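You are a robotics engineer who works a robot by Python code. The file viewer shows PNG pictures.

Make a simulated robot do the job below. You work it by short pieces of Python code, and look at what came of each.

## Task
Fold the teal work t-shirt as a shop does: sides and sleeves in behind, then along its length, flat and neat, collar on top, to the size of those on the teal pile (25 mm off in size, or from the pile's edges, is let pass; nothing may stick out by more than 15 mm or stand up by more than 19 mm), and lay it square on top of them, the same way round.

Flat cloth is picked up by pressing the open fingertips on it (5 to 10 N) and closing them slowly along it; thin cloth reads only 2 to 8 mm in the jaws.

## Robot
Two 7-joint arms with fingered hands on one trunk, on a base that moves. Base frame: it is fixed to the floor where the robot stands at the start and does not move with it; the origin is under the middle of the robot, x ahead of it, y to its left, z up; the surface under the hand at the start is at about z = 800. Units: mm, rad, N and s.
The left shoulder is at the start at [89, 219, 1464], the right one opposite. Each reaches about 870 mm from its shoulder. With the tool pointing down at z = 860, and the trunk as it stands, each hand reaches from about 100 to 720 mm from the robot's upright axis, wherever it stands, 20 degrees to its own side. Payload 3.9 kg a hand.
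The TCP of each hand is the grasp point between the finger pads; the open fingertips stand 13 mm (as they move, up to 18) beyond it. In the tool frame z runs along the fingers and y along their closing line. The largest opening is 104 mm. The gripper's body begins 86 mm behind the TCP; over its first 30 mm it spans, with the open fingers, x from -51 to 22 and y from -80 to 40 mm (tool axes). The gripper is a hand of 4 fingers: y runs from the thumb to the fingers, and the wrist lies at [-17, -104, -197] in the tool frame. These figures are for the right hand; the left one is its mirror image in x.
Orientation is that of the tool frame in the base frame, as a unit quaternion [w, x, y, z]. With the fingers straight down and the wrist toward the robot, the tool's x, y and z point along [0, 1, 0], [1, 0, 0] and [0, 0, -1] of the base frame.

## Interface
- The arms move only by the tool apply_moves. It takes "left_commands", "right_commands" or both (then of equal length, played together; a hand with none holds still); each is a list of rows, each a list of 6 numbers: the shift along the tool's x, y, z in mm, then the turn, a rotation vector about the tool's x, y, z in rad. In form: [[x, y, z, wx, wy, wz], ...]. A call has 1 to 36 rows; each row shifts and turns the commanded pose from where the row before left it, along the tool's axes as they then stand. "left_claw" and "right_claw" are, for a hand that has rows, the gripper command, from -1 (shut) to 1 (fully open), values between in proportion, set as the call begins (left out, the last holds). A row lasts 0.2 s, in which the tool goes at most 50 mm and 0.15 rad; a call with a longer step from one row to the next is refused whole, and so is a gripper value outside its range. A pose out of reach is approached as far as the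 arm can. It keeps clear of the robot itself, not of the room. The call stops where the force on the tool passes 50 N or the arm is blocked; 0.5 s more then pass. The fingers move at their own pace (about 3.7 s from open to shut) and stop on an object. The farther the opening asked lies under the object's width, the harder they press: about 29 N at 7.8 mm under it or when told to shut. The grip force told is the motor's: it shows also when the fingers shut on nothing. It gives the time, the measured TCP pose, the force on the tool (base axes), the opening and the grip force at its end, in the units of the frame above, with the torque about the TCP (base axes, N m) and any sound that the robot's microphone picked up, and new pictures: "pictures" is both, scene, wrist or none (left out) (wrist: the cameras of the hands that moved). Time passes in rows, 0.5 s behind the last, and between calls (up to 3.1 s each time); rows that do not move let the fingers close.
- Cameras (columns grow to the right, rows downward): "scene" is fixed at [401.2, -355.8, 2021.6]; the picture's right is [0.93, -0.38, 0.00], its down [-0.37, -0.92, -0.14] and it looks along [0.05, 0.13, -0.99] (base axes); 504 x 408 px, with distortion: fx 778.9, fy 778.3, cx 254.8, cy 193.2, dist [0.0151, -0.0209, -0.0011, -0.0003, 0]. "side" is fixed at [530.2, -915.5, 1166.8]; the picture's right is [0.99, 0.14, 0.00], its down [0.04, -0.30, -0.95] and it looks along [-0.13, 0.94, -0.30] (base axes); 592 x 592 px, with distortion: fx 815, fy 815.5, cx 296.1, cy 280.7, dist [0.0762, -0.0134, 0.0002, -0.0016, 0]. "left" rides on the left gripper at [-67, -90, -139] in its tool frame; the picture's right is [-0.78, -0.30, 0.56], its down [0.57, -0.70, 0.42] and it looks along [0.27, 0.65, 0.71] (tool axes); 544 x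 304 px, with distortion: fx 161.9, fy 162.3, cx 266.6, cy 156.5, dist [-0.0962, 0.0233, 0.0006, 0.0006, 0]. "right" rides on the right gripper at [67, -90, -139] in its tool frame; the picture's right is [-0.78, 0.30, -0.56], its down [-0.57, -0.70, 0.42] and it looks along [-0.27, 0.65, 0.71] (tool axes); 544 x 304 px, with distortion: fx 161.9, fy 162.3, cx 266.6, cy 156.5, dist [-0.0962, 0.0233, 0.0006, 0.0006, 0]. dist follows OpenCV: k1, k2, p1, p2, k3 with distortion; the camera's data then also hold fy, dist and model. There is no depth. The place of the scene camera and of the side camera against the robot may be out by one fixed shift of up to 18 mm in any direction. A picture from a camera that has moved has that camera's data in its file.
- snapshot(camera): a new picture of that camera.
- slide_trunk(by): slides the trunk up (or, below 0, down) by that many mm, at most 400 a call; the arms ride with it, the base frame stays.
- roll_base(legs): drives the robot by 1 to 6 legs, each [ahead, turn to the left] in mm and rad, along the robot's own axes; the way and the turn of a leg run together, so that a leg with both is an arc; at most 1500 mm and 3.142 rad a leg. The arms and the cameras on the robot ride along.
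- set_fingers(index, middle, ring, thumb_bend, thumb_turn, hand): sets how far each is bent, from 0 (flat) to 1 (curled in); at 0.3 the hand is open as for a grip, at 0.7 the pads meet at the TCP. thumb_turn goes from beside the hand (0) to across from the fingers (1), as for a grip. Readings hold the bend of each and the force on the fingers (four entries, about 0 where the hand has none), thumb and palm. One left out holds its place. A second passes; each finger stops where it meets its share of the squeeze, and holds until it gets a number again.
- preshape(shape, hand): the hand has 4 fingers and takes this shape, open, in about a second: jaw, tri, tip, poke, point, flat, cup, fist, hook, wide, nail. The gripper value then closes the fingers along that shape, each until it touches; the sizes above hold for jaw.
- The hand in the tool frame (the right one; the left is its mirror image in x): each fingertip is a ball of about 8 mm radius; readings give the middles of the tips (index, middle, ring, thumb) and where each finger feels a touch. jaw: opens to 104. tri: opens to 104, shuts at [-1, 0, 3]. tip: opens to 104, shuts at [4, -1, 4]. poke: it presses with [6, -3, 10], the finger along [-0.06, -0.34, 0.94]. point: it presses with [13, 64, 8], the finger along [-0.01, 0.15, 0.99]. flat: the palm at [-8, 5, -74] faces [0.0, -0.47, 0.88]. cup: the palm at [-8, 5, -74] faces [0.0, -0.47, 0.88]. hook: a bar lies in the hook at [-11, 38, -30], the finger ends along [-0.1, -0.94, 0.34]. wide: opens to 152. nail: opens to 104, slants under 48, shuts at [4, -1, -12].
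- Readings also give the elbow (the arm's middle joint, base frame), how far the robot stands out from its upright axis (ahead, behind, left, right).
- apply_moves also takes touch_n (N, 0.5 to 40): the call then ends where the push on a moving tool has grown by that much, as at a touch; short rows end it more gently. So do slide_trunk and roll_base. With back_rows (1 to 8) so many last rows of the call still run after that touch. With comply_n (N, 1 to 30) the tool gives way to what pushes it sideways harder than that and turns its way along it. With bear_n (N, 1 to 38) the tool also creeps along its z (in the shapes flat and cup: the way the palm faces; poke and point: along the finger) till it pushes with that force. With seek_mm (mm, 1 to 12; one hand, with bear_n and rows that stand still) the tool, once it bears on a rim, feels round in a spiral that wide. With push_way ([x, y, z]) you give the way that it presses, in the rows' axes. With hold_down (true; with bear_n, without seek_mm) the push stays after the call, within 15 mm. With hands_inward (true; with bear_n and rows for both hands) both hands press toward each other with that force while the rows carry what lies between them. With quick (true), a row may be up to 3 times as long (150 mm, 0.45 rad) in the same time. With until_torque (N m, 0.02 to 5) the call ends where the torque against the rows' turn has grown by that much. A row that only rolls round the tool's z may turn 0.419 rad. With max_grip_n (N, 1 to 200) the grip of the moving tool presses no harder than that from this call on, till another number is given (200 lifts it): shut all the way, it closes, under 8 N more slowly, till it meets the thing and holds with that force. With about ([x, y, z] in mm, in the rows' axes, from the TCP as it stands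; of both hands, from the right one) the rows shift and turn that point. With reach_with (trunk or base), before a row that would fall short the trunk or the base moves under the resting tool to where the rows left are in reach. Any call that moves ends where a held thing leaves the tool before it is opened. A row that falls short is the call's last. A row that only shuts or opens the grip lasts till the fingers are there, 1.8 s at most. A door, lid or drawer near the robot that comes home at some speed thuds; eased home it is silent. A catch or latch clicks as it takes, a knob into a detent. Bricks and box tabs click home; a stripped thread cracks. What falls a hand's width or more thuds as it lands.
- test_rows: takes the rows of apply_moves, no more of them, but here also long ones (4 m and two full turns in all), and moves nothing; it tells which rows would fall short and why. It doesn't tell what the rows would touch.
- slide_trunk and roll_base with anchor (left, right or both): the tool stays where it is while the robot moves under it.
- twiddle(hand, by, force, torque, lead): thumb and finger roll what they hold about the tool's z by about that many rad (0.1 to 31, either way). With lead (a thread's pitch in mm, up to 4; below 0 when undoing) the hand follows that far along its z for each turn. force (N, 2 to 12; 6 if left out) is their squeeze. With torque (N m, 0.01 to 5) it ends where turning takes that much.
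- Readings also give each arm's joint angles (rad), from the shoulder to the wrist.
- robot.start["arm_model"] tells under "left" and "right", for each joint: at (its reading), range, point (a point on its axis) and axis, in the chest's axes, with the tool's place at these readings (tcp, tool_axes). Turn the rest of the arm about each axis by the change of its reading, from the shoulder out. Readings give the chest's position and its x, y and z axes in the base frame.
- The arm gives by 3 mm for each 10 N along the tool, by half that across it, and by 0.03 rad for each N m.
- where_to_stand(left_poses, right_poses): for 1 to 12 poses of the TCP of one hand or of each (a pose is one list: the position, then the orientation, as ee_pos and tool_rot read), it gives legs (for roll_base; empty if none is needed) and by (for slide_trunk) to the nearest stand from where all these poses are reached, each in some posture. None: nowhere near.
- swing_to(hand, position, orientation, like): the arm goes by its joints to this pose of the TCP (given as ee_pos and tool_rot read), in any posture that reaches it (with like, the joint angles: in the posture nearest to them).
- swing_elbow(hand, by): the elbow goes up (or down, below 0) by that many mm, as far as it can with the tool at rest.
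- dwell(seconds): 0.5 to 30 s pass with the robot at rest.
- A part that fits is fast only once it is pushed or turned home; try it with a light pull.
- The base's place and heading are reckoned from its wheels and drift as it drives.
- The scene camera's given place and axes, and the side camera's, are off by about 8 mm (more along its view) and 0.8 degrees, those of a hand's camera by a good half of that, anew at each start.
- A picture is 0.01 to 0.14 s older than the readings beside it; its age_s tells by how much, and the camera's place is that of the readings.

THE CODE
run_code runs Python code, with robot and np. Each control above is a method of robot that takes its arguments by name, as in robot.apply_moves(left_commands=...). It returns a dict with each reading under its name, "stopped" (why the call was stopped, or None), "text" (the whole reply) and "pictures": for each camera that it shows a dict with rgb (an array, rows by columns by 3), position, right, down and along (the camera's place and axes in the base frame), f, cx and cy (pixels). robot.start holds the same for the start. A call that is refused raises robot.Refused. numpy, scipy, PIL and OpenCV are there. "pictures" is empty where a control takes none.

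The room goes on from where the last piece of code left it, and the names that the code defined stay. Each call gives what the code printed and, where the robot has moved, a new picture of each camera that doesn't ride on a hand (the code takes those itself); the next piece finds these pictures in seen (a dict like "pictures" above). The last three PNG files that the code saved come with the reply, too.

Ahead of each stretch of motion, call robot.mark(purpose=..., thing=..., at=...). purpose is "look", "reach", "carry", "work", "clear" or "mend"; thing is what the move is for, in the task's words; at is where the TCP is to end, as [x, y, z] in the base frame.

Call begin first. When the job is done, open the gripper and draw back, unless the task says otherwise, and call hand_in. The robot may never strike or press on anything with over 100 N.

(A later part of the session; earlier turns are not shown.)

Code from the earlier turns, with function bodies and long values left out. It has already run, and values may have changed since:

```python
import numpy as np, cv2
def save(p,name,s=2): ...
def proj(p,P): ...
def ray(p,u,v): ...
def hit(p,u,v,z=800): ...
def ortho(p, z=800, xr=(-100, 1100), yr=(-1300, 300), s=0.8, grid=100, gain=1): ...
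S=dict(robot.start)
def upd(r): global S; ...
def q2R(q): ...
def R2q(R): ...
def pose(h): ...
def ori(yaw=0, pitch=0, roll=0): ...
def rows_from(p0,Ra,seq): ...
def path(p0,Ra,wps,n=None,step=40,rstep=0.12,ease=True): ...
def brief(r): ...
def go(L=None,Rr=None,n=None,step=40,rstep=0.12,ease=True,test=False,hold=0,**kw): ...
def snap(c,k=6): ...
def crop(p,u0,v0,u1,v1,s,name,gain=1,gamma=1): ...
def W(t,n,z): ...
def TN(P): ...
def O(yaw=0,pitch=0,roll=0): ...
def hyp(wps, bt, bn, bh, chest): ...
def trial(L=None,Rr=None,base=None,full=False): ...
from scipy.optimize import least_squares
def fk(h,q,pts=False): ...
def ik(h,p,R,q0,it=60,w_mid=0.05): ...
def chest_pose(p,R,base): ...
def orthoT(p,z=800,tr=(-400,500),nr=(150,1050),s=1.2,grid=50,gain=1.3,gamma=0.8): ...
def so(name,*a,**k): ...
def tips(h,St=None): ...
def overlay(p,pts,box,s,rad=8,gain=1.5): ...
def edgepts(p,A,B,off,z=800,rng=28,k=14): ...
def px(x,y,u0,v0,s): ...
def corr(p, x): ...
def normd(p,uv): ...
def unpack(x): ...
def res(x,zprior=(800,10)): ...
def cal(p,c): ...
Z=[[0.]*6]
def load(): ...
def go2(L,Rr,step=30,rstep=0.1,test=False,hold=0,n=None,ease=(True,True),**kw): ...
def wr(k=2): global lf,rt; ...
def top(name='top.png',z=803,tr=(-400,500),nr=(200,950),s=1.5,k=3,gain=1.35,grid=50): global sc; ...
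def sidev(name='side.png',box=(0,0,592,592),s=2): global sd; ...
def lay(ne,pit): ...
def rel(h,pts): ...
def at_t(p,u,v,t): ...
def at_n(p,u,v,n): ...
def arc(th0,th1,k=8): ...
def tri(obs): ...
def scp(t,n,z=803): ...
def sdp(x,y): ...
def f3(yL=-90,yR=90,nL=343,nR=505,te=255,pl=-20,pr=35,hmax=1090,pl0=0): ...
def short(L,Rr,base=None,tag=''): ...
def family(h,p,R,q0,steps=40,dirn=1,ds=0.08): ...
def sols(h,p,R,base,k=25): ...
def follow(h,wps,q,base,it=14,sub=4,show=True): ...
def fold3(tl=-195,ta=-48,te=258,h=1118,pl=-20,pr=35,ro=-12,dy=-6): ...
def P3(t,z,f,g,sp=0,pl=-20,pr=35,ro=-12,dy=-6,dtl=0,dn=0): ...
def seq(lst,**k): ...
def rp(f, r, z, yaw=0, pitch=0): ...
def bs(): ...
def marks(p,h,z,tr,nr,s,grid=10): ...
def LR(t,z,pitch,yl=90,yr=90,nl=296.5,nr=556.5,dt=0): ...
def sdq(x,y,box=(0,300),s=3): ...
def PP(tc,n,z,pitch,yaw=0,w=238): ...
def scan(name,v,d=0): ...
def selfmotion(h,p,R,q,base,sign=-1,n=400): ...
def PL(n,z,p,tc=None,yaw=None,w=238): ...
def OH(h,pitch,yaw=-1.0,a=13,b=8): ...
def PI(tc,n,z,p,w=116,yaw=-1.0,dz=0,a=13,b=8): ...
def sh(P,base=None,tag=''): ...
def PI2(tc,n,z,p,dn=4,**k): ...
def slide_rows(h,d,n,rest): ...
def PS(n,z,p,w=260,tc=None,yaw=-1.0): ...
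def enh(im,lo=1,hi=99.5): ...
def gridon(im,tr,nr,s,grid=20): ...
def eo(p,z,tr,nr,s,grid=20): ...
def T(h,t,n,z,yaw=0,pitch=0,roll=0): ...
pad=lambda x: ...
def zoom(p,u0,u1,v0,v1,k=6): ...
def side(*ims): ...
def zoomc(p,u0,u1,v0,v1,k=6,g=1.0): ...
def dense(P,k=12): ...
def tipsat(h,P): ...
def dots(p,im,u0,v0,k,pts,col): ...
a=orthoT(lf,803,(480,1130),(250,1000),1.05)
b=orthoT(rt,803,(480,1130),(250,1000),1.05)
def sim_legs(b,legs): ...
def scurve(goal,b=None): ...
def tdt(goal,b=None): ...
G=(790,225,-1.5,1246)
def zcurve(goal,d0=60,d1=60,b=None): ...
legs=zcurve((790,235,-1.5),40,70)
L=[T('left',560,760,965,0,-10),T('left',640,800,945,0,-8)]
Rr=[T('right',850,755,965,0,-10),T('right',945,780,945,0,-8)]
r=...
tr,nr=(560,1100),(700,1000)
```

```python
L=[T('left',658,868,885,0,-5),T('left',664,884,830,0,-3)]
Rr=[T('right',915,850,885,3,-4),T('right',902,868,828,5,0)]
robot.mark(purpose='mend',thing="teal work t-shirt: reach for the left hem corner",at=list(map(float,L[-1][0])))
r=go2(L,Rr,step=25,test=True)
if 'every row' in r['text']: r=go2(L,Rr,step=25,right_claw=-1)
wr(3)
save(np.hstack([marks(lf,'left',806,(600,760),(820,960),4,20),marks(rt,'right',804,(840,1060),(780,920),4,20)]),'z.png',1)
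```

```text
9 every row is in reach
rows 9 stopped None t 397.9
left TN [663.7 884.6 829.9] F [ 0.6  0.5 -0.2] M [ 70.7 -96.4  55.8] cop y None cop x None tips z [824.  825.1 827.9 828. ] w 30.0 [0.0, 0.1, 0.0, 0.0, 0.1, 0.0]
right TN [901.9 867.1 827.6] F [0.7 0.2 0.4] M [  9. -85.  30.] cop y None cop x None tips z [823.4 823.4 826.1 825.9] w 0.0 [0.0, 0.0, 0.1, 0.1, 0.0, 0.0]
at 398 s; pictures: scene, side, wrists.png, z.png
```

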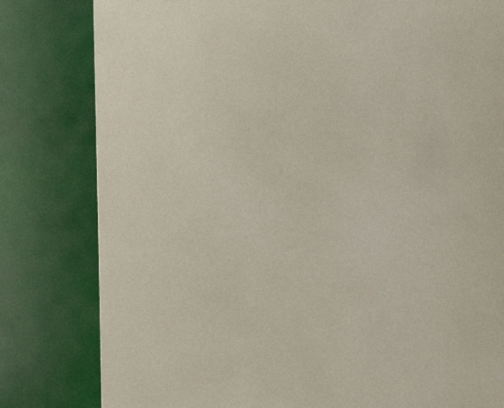

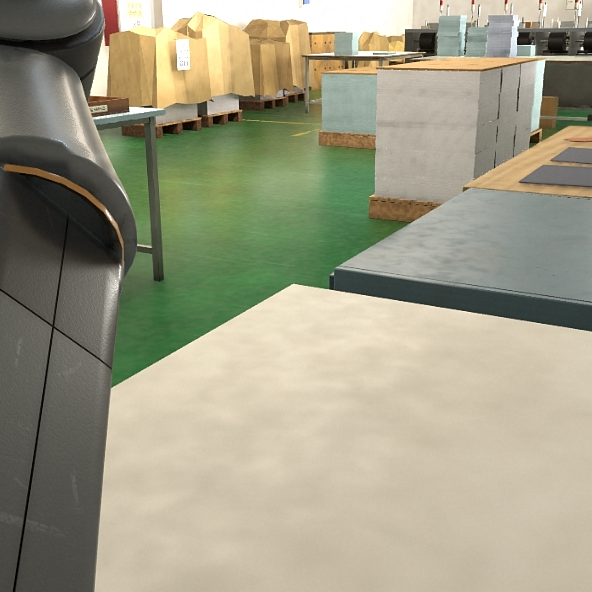

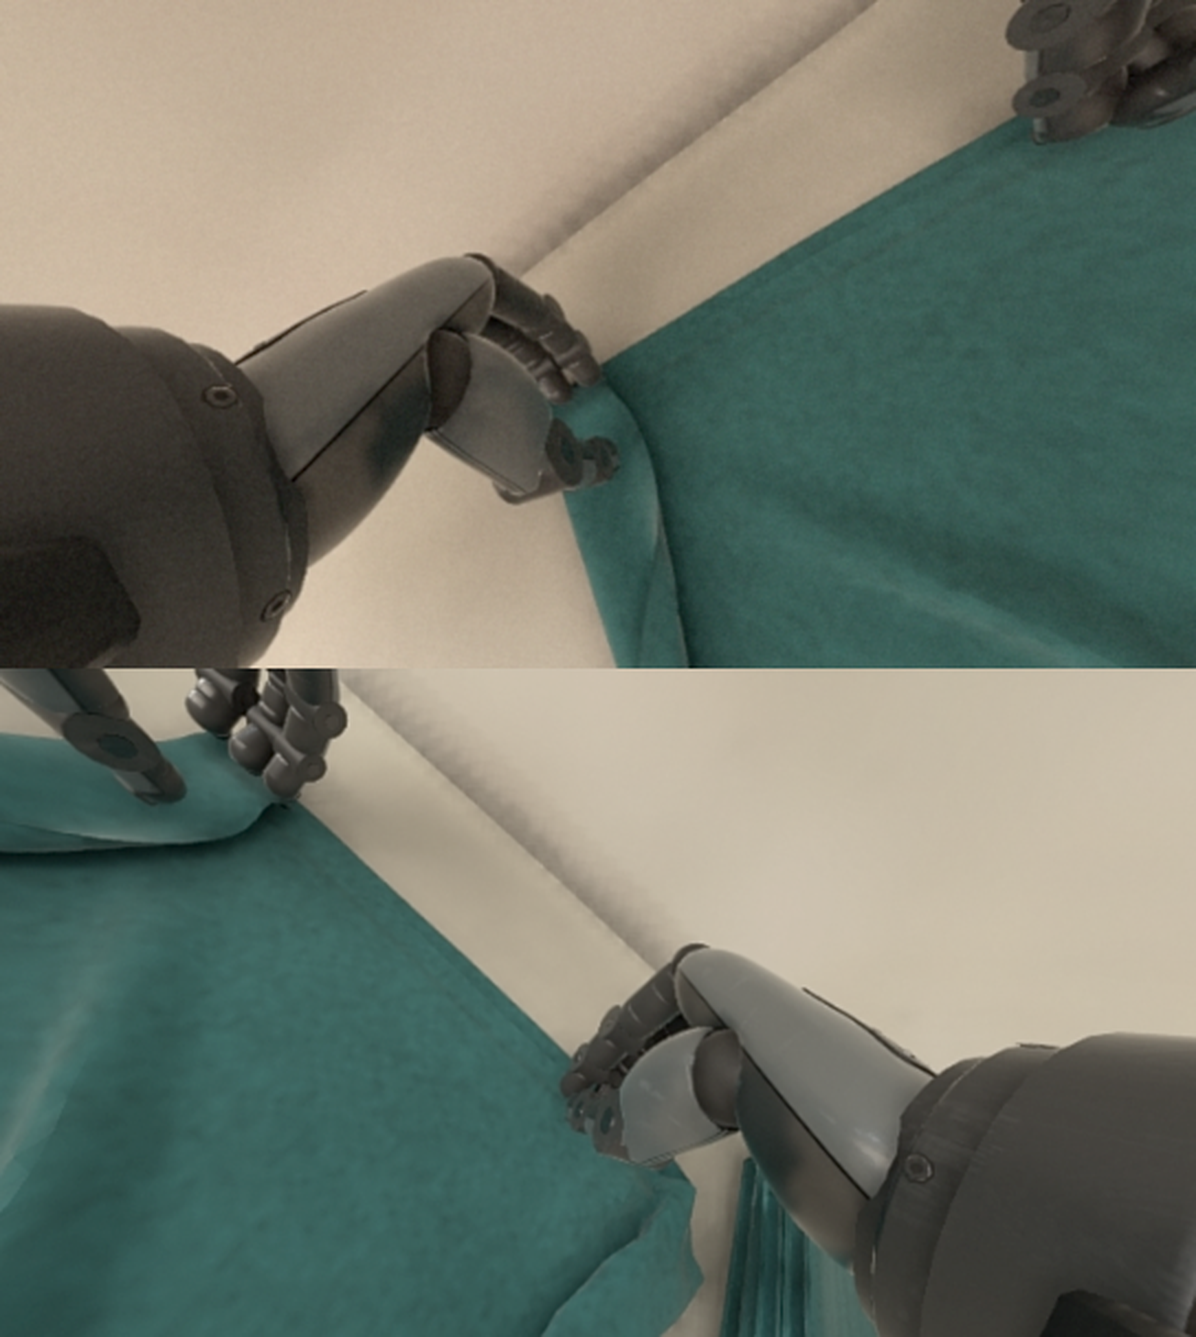

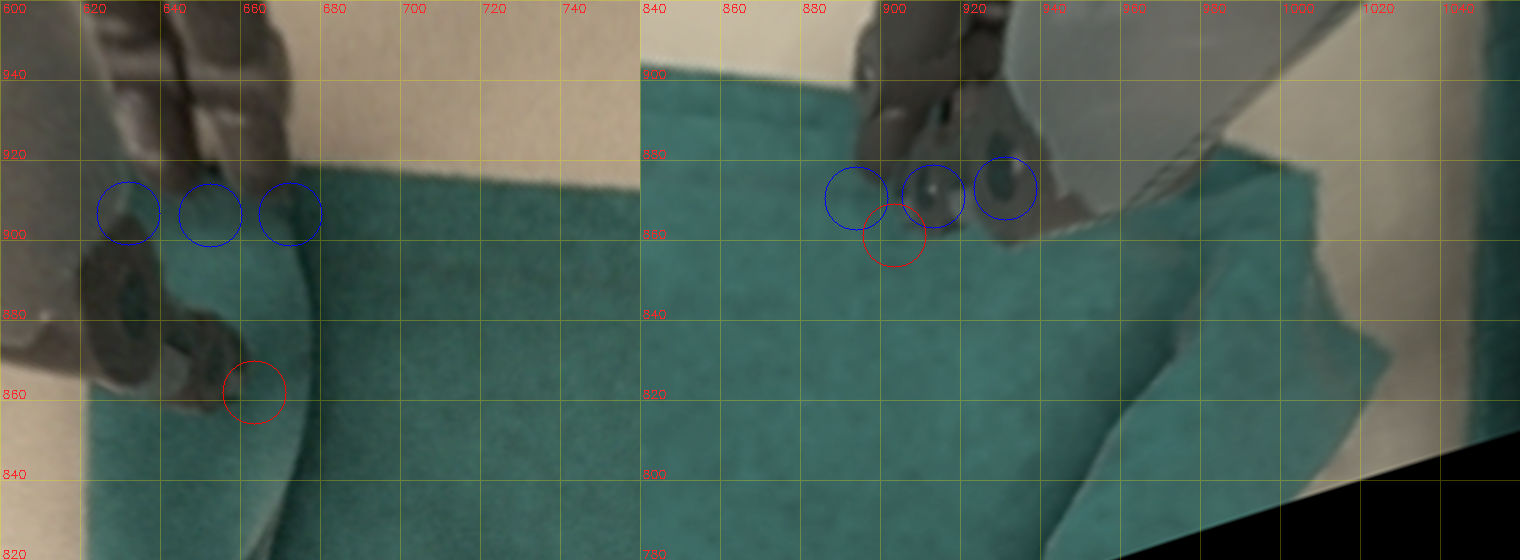

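```python
r=upd(robot.apply_moves(left_commands=slide_rows('left',W(-6,2,-7),2,4),right_commands=slide_rows('right',W(0,0,-7),2,4),bear_n=6));print(r['stopped']);load()
r=upd(robot.apply_moves(left_commands=Z*8,left_claw=-1,bear_n=6));print(r['stopped']);load()
r=upd(robot.apply_moves(right_commands=Z*3,bear_n=8,hold_down=True));print(r['stopped']);load()
robot.mark(purpose='mend',thing="teal work t-shirt: open the left hem flap",at=list(map(float,W(625,888,855))))
r=upd(robot.apply_moves(left_commands=slide_rows('left',W(0,0,6),2,1)+slide_rows('left',W(-32,2,32),8,0),max_grip_n=1.5,left_claw=-1));print(r['stopped']);load();print(S['right_gripper_force'],S['left_gripper_force'])
wr(3)
```

```text
None
left TN [658.7 886.2 818.4] F [ 0.2  0.6 -5.2] M [ -34.4 -121.7   86.1] cop y 6.6 cop x -23.2 tips z [813.1 814.2 816.5 816.3] w 27.8 [0.0, 0.1, 0.1, 0.0, 0.1, 0.0]
right TN [902.  867.3 811. ] F [ 0.2 -0.  -6. ] M [ -20.5 -118.8   49.7] cop y 3.4 cop x -19.8 tips z [806.9 808.  810.  810.3] w 0.0 [0.1, 0.0, 0.0, 0.0, 0.1, 0.0]
None
left TN [658.4 886.  817. ] F [ 1.3  0.3 -5.9] M [  26.4 -102.1   55.4] cop y -4.5 cop x -17.2 tips z [813.2 813.2 816.5 814. ] w 0.0 [0.0, 0.0, 0.0, 0.0, 0.1, 0.0]
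right TN [902.  867.1 811.1] F [-0.1 -0.6 -6.1] M [-25.1 -96.9  39.7] cop y 4.1 cop x -15.9 tips z [806.8 807.9 810.1 810.4] w 0.0 [0.0, 0.0, 0.0, 0.2, 0.1, 0.0]
None
left TN [658.3 886.  817. ] F [ 1.4  0.6 -5.7] M [  32.4 -114.6   65.8] cop y -5.7 cop x -20.0 tips z [813.2 813.2 816.5 814. ] w 0.0 [0.0, 0.1, 0.0, 0.0, 0.0, 0.0]
right TN [902.  867.1 811. ] F [-0.4 -0.5 -7.8] M [ -17.9 -109.2   39.5] cop y 2.3 cop x -14.0 tips z [806.7 808.8 810.  810.3] w 0.0 [0.1, 0.1, 0.1, 0.1, 0.0, 0.0]
None
left TN [626.2 887.6 850.4] F [ 0.6  0.5 -0.2] M [  99.  -106.5   65.3] cop y None cop x None tips z [846.6 846.6 849.9 847.1] w 0.0 [0.0, 0.0, 0.1, 0.0, 0.0, 0.1]
right TN [901.9 867.5 811. ] F [-0.2 -1.1 -8.7] M [  -3.6 -133.6   49.4] cop y 0.4 cop x -15.3 tips z [806.6 808.8 810.  810.3] w 0.0 [0.0, 0.0, 0.0, 0.0, 0.0, 0.1]
29.0 1.5
at 407 s; pictures: scene, side, wrists.png
```

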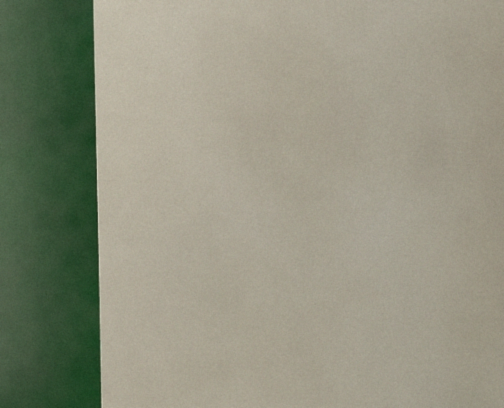

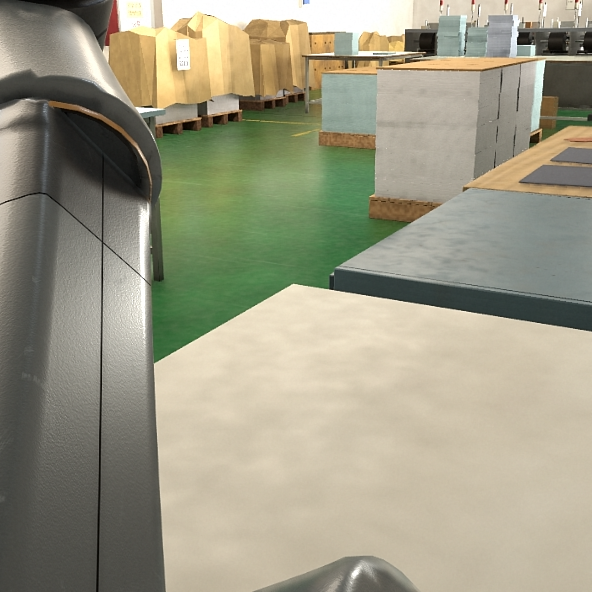

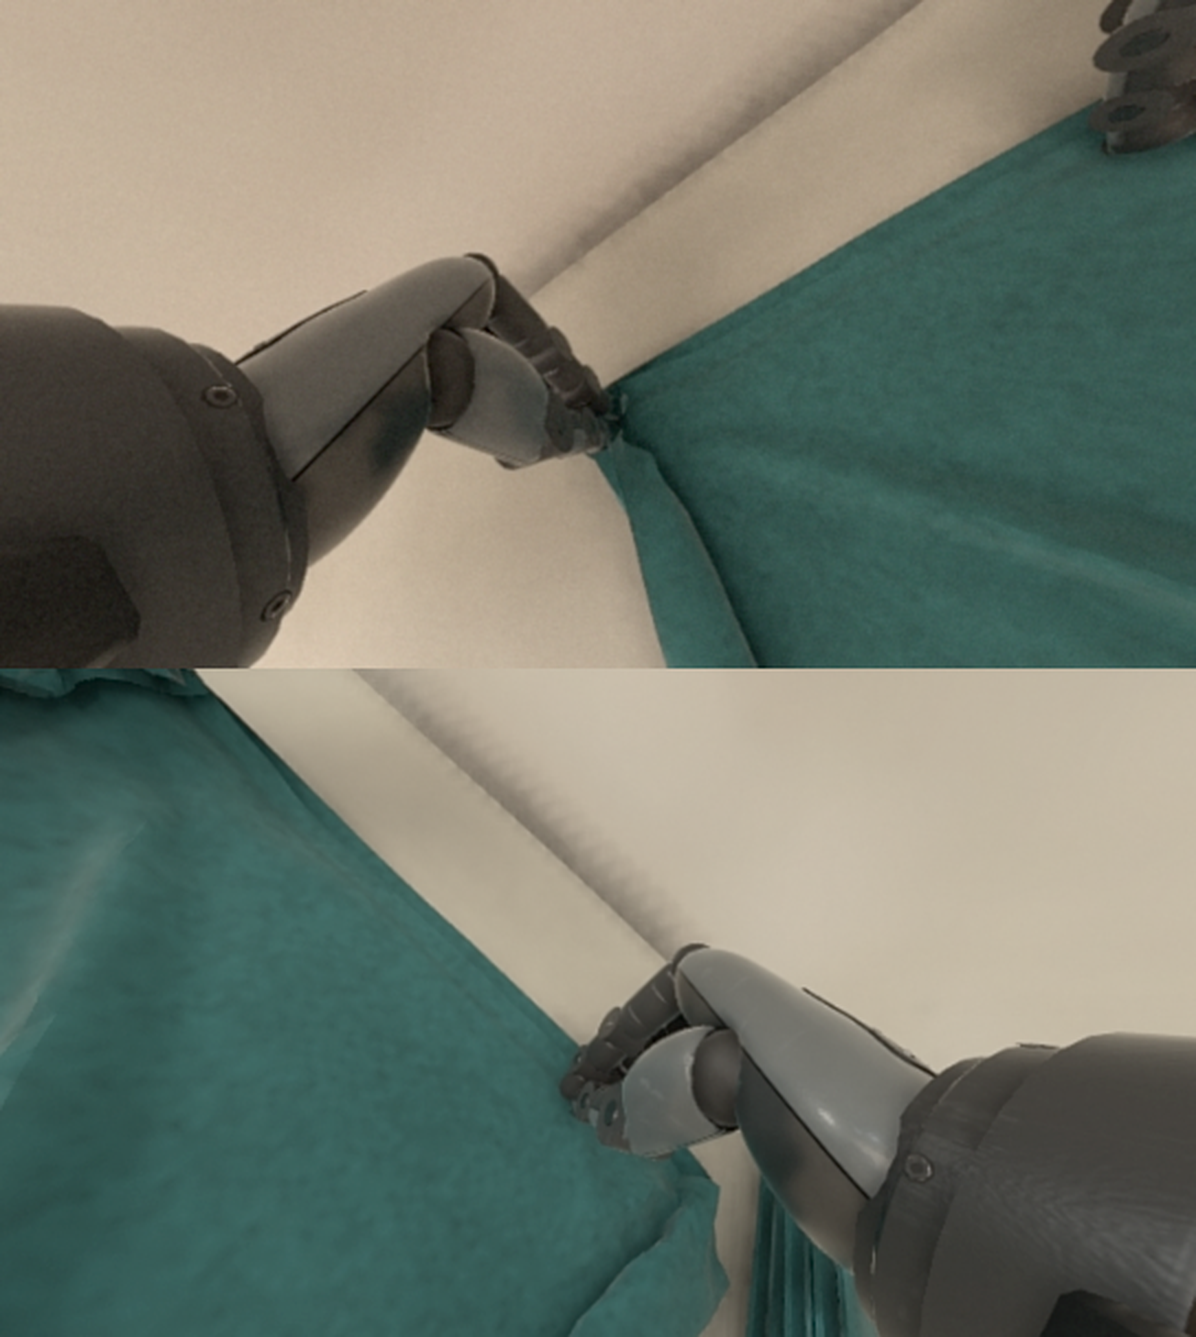

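```python
r=upd(robot.apply_moves(left_commands=slide_rows('left',W(-25,2,2),6,0)));print(r['stopped']);load()
wr(3)
```

```text
None
left TN [600.8 889.4 853.2] F [ 0.   0.3 -0.1] M [  73.4 -119.1   55.9] cop y None cop x None tips z [849.4 849.4 852.7 849.9] w 0.0 [0.0, 0.1, 0.1, 0.0, 0.0, 0.1]
right TN [901.8 867.5 811. ] F [-0.3 -0.9 -8.2] M [ -32.6 -126.1   49.5] cop y 4.0 cop x -15.4 tips z [806.6 808.8 810.  810.3] w 0.0 [0.1, 0.0, 0.0, 0.0, 0.1, 0.0]
at 408 s; pictures: scene, side, wrists.png
```

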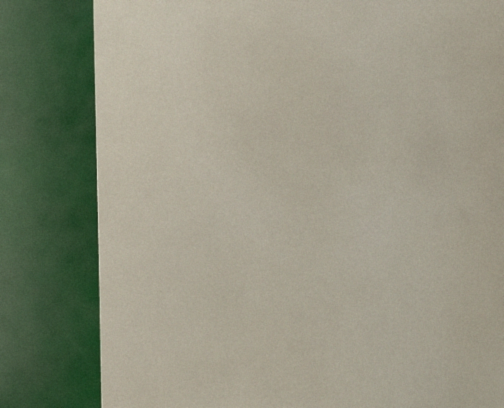

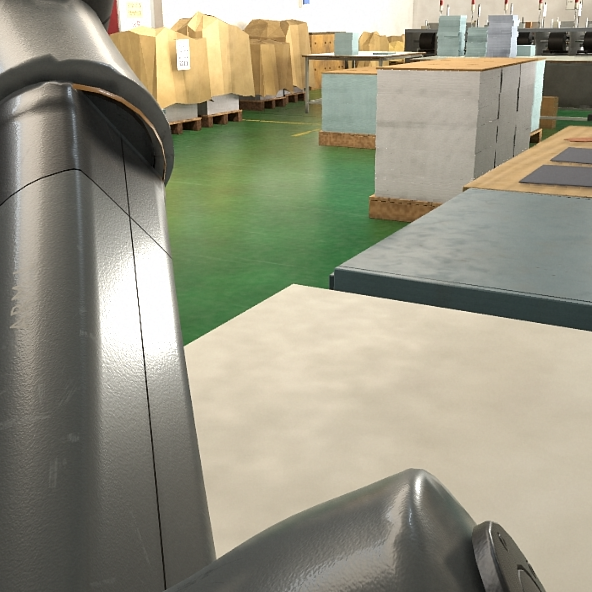

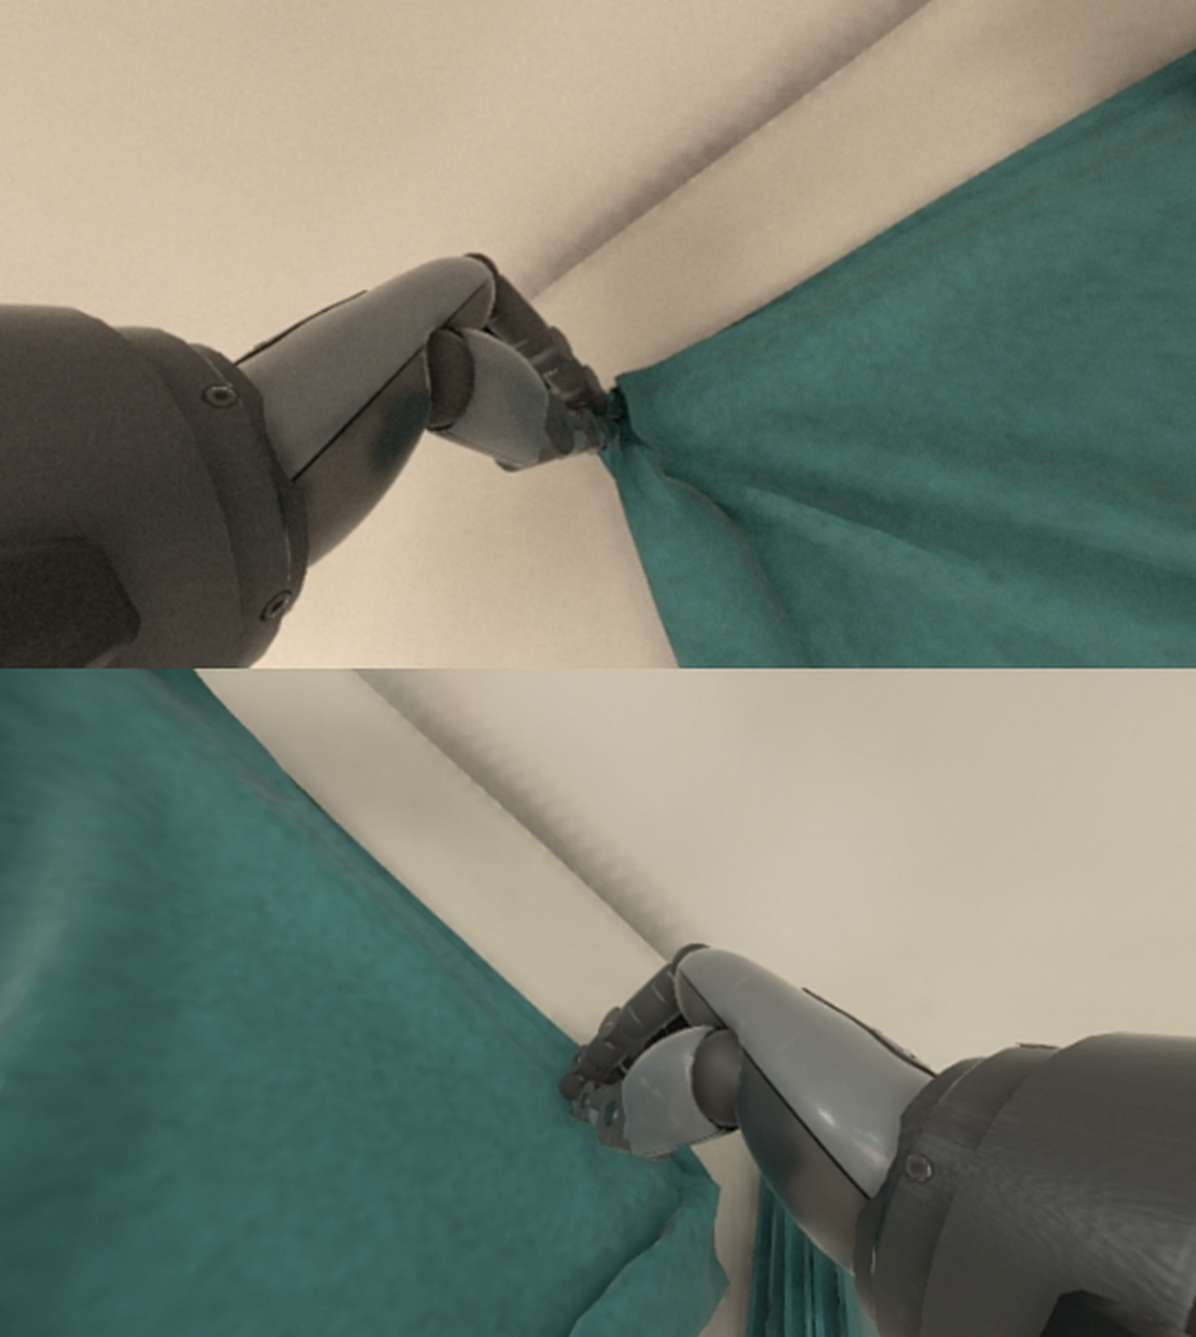

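```python
L=[T('left',600,890,853,0,-3),T('left',570,896,850,0,-3),T('left',540,900,848,0,-3)]
Rr=[T('right',903,866,835,5,0),T('right',925,840,875,3,-3),T('right',950,825,880,0,-4)]
robot.mark(purpose='mend',thing="teal work t-shirt: reach for the right hem corner",at=list(map(float,W(965,835,815))))
r=go2(L,Rr,step=20,test=True)
if 'every row' in r['text']:
    r=upd(robot.apply_moves(left_commands=Z*2,right_commands=slide_rows('right',W(0,0,12),2,0),left_claw=-1,max_grip_n=200));print(r['stopped'])
    r=go2(L,Rr,step=20,right_claw=-0.45)
print(S['left_gripper_force'])
wr(5)
save(eo(rt,804,(840,1080),(720,940),4,20),'z.png',1)
```

```text
8 every row is in reach
None
rows 7 stopped None t 411.9
left TN [540.4 899.2 848.1] F [ 0.3 -0.  -0.1] M [  52.1 -120.7   66.4] cop y None cop x None tips z [844.1 844.3 847.5 845.1] w 0.0 [0.1, 0.0, 0.1, 0.1, 0.1, 0.1]
right TN [949.7 825.  880.2] F [ 0.6 -0.3  0.6] M [-71.2 -78.4  35.8] cop y None cop x None tips z [874.4 875.9 878.8 878.9] w 29.5 [0.1, 0.0, 0.0, 0.0, 0.0, 0.0]
29.1
at 412 s; pictures: scene, side, wrists.png, z.png
```

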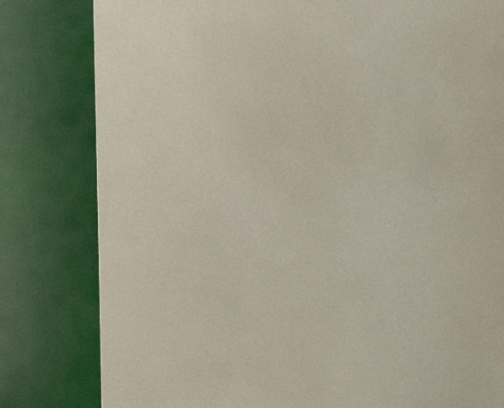

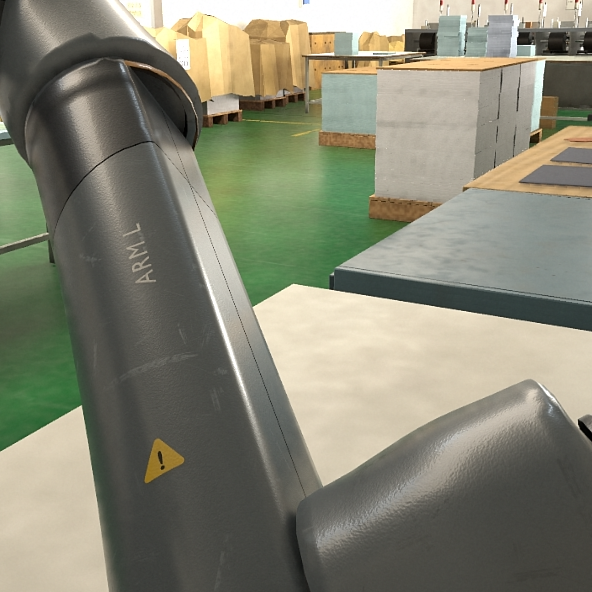

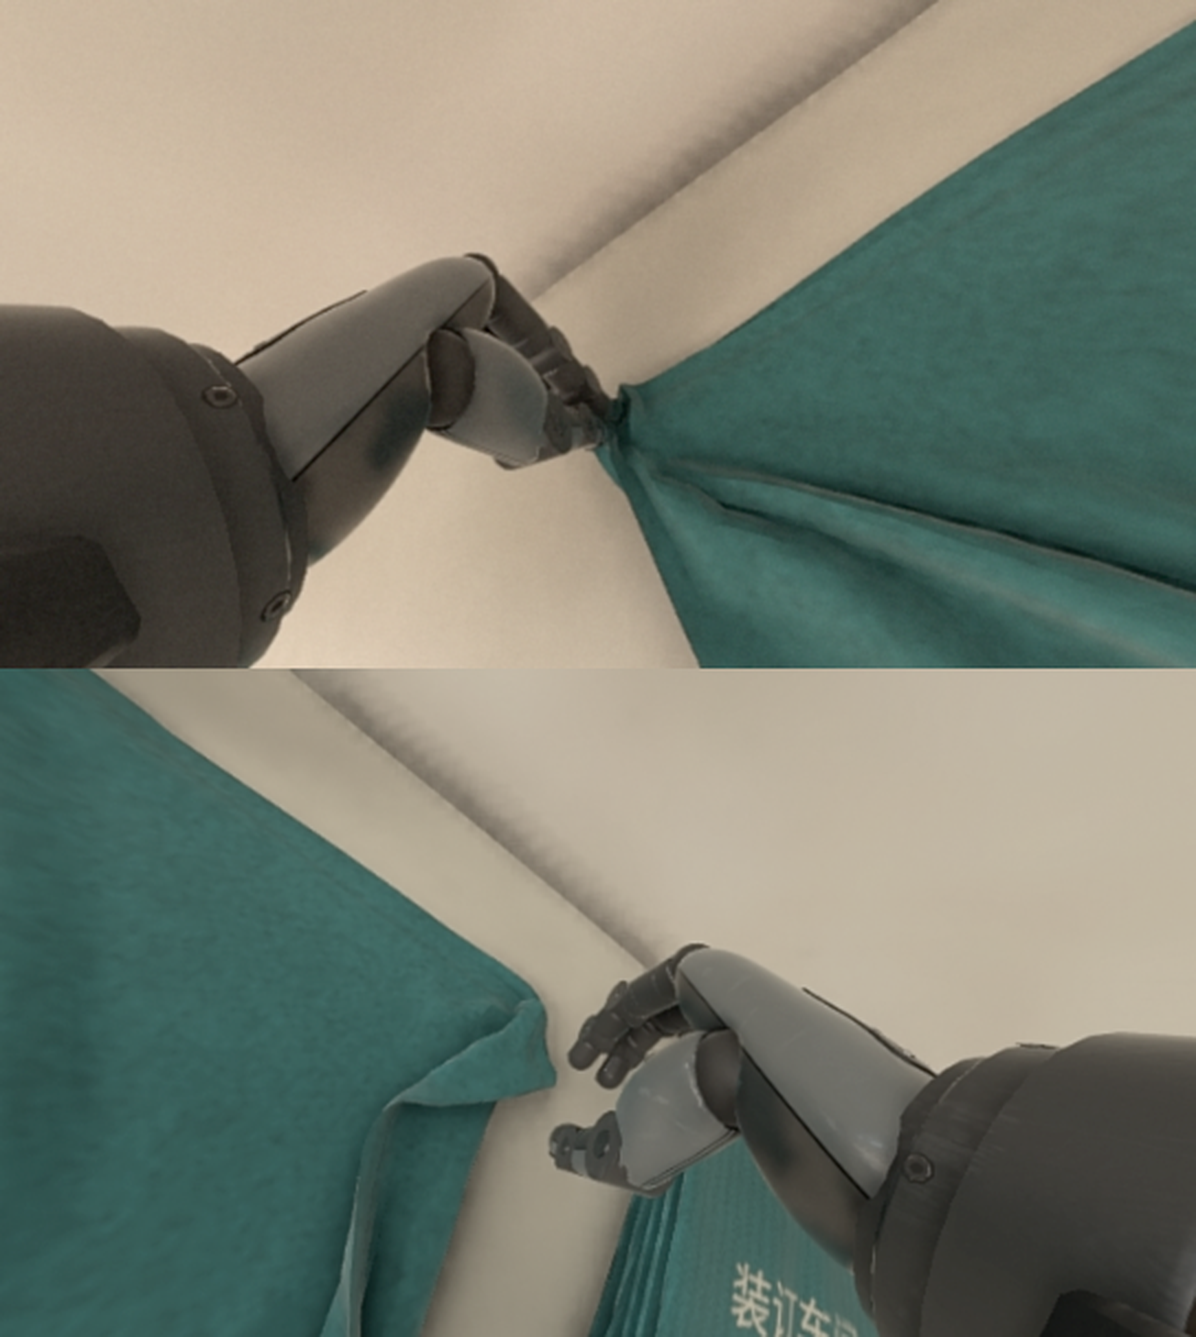

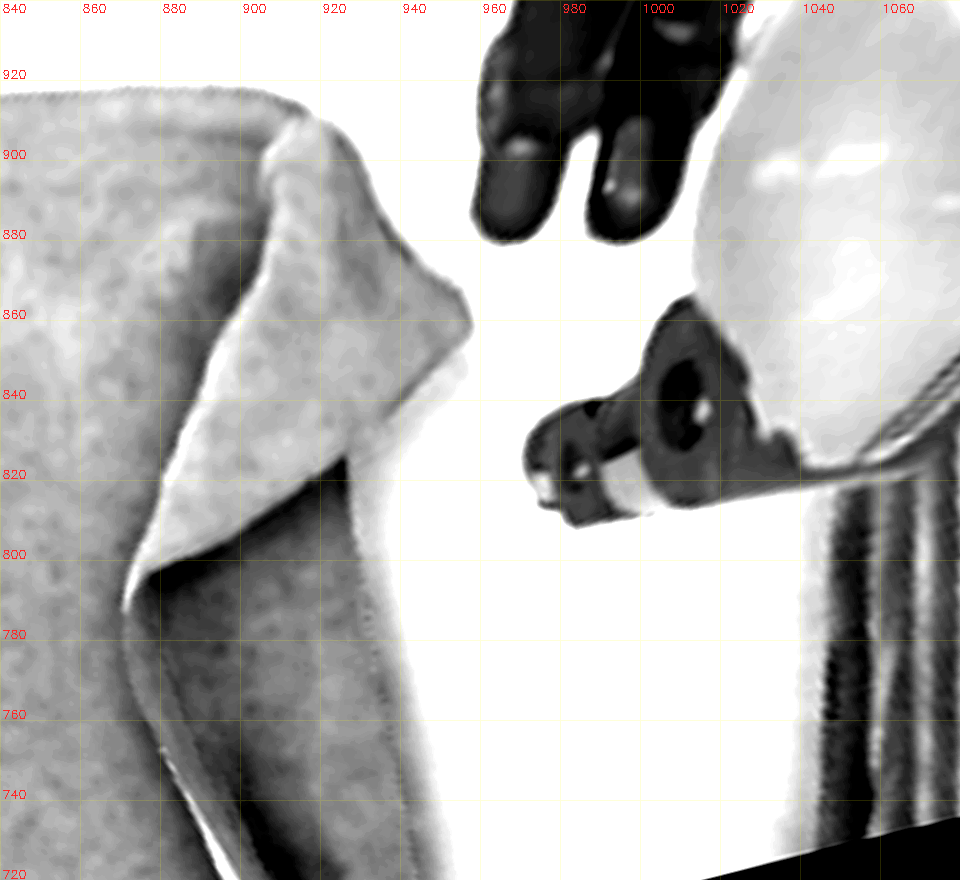

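```python
r=go(Rr=[T('right',941,850,850,0,-3),T('right',938,857,824,0,-3)],step=18)
wr(2);save(marks(rt,'right',804,(880,1000),(800,920),5,20),'z.png',1)
r=upd(robot.apply_moves(right_commands=Z*6,bear_n=6));print(r['stopped']);load()
r=upd(robot.apply_moves(right_commands=Z*8,right_claw=-1,bear_n=6));print(r['stopped']);load()
L=[T('left',542,898,852,0,-3),T('left',545,893,885,0,-1),T('left',548,888,920,0,2)]
Rr=[T('right',940,859,840,0,-3),T('right',958,868,885,0,-1),T('right',975,876,920,0,2)]
robot.mark(purpose='mend',thing="teal work t-shirt: lift it by the hem corners",at=list(map(float,W(1000,600,1520))))
r=go2(L,Rr,step=20,test=True)
if 'every row' in r['text']: r=go2(L,Rr,step=20)
wr(3)
```

```text
stopped: None
left pos [ 667.4 -809.7  847.9] F [0.4, 0.3, 0.1] w 0.0 gf 29.1
right pos [  494.2 -1170.3   823.1] F [0.2, 0.7, -0.1] w 29.5 gf 0.2
base [-50.7, -815.2, -0.355] chest [-49.6, -815.0, 1248.5] t 413.8
None
left TN [540.4 899.  848.3] F [ 0.4  0.1 -0.1] M [  58.  -132.9   77.3] cop y None cop x None tips z [844.3 844.5 847.8 845.3] w 0.0 [0.0, 0.1, 0.1, 0.0, 0.0, 0.1]
right TN [937.8 857.5 812. ] F [ 0.1  0.6 -5.5] M [-133.8  -46.6   31.8] cop y 24.2 cop x -8.4 tips z [807.4 808.3 811.1 810.1] w 29.8 [0.2, 0.0, 0.0, 0.0, 0.0, 0.1]
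None
left TN [540.3 898.8 848.4] F [ 0.3  0.1 -0.1] M [  45.8 -108.1   65.7] cop y None cop x None tips z [844.4 844.6 847.9 845.4] w 0.0 [0.0, 0.0, 0.1, 0.0, 0.0, 0.1]
right TN [936.9 857.  811.1] F [ 0.8 -0.5 -6.4] M [-70.5 -48.5  22. ] cop y 11.0 cop x -7.6 tips z [806.7 806.8 810.1 808.1] w 0.0 [0.0, 0.0, 0.1, 0.0, 0.0, 0.0]
8 every row is in reach
rows 8 stopped None t 421.4
left TN [548.1 888.7 919.7] F [0.5 0.3 0.1] M [  89.  -140.1   75.9] cop y None cop x None tips z [915.8 916.3 919.5 915.9] w 0.0 [0.0, 0.0, 0.0, 0.0, 0.1, 0.1]
right TN [975.9 875.8 915.9] F [0.6 0.3 0.4] M [ 23.6 -83.5  27.6] cop y None cop x None tips z [912.2 912.7 916.6 913.5] w 0.0 [0.0, 0.0, 0.0, 0.0, 0.1, 0.0]
at 422 s; pictures: scene, side, z.png, wrists.png
```

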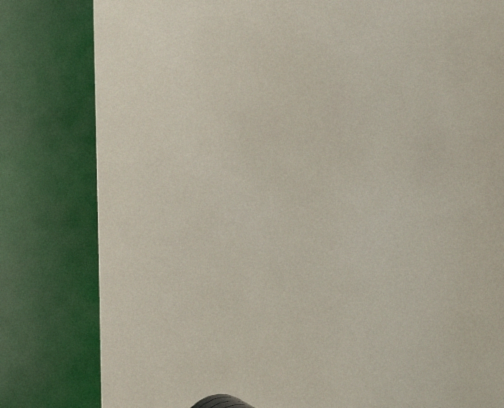

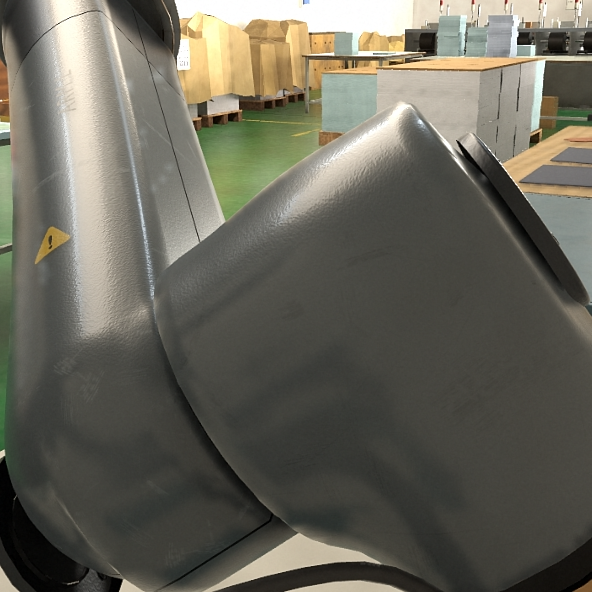

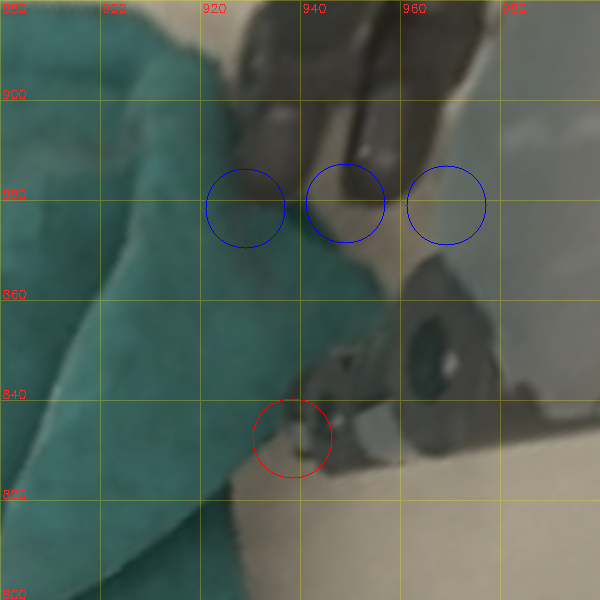

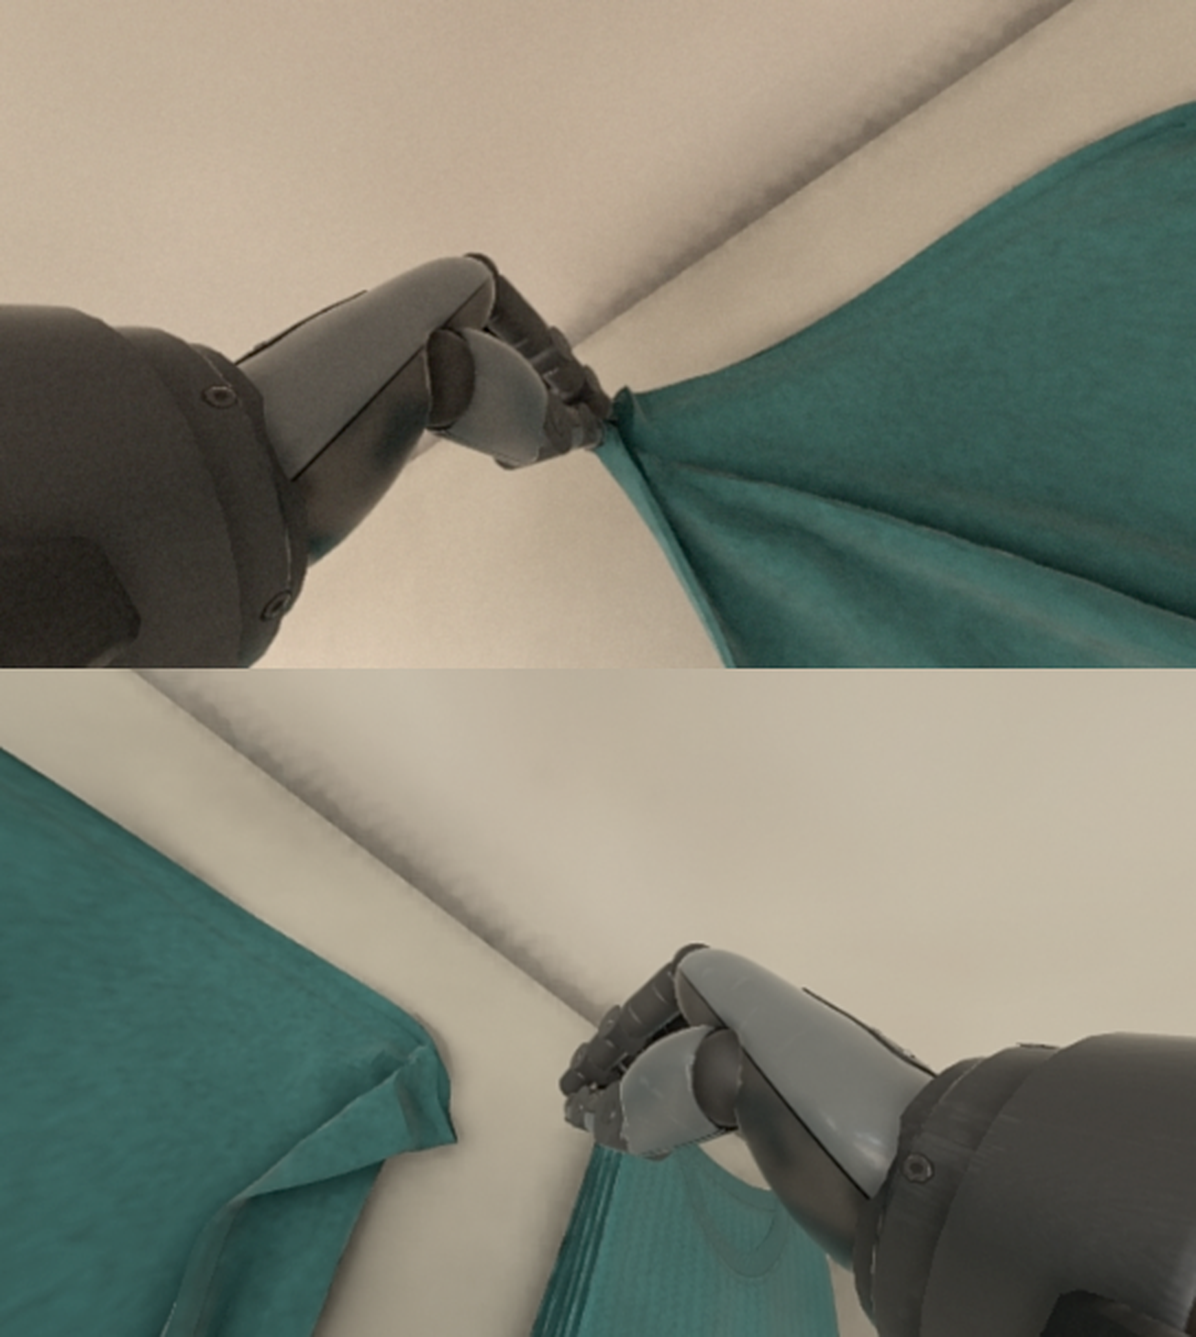

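```python
wr(6)
save(eo(rt,806,(820,1020),(740,940),4,20),'z.png',1)
```

```text
at 422 s; pictures: wrists.png, z.png
```

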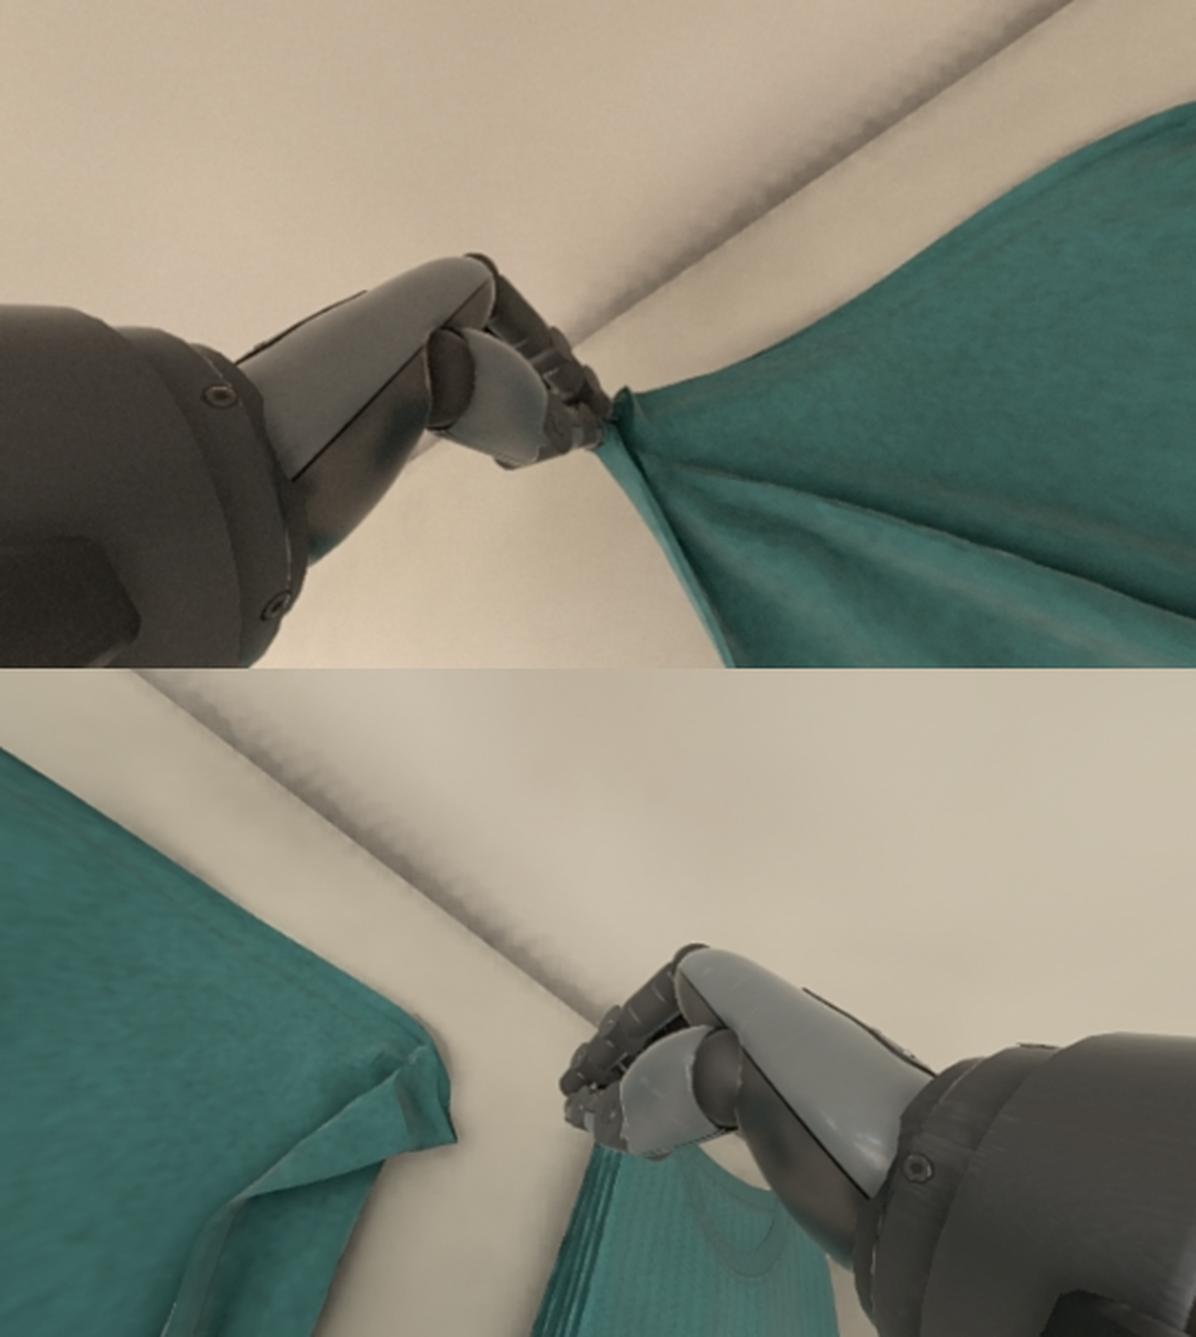

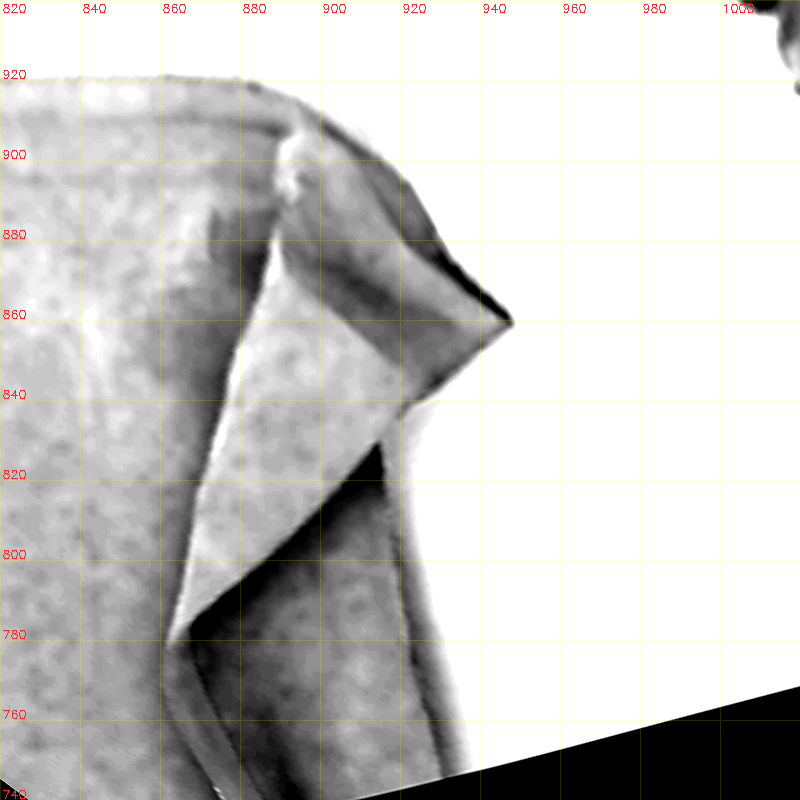

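```python
L=[T('left',548,889,920,0,2),T('left',548,889,920,0,2)]
Rr=[T('right',930,858,865,-18,-2),T('right',915,857,826,-28,-3)]
robot.mark(purpose='mend',thing="teal work t-shirt: pinch the right hem corner again",at=list(map(float,Rr[-1][0])))
r=go(Rr=Rr,step=20,rstep=0.08,test=True)
if 'every row' in r['text']:
    r=go(Rr=Rr,step=20,rstep=0.08,right_claw=-0.4)
    wr(2);save(marks(rt,'right',805,(860,980),(800,920),5,20),'z.png',1)
```

```text
9 every row is in reach
right fingertips at the last pose, as now bent (base frame): [[510.0, -1147.0, 822.0], [496.0, -1158.0, 822.0], [482.0, -1171.0, 826.0], [498.0, -1144.0, 825.0]]
stopped: None
left pos [ 654.7 -813.3  919.6] F [0.3, 0.5, -0.2] w 0.0 gf 29.2
right pos [  502.4 -1149.    826.3] F [0.2, 0.7, -0.3] w 29.5 gf 0.0
base [-50.7, -815.2, -0.355] chest [-49.4, -814.8, 1248.3] t 423.9
at 424 s; pictures: scene, side, wrists.png, z.png
```

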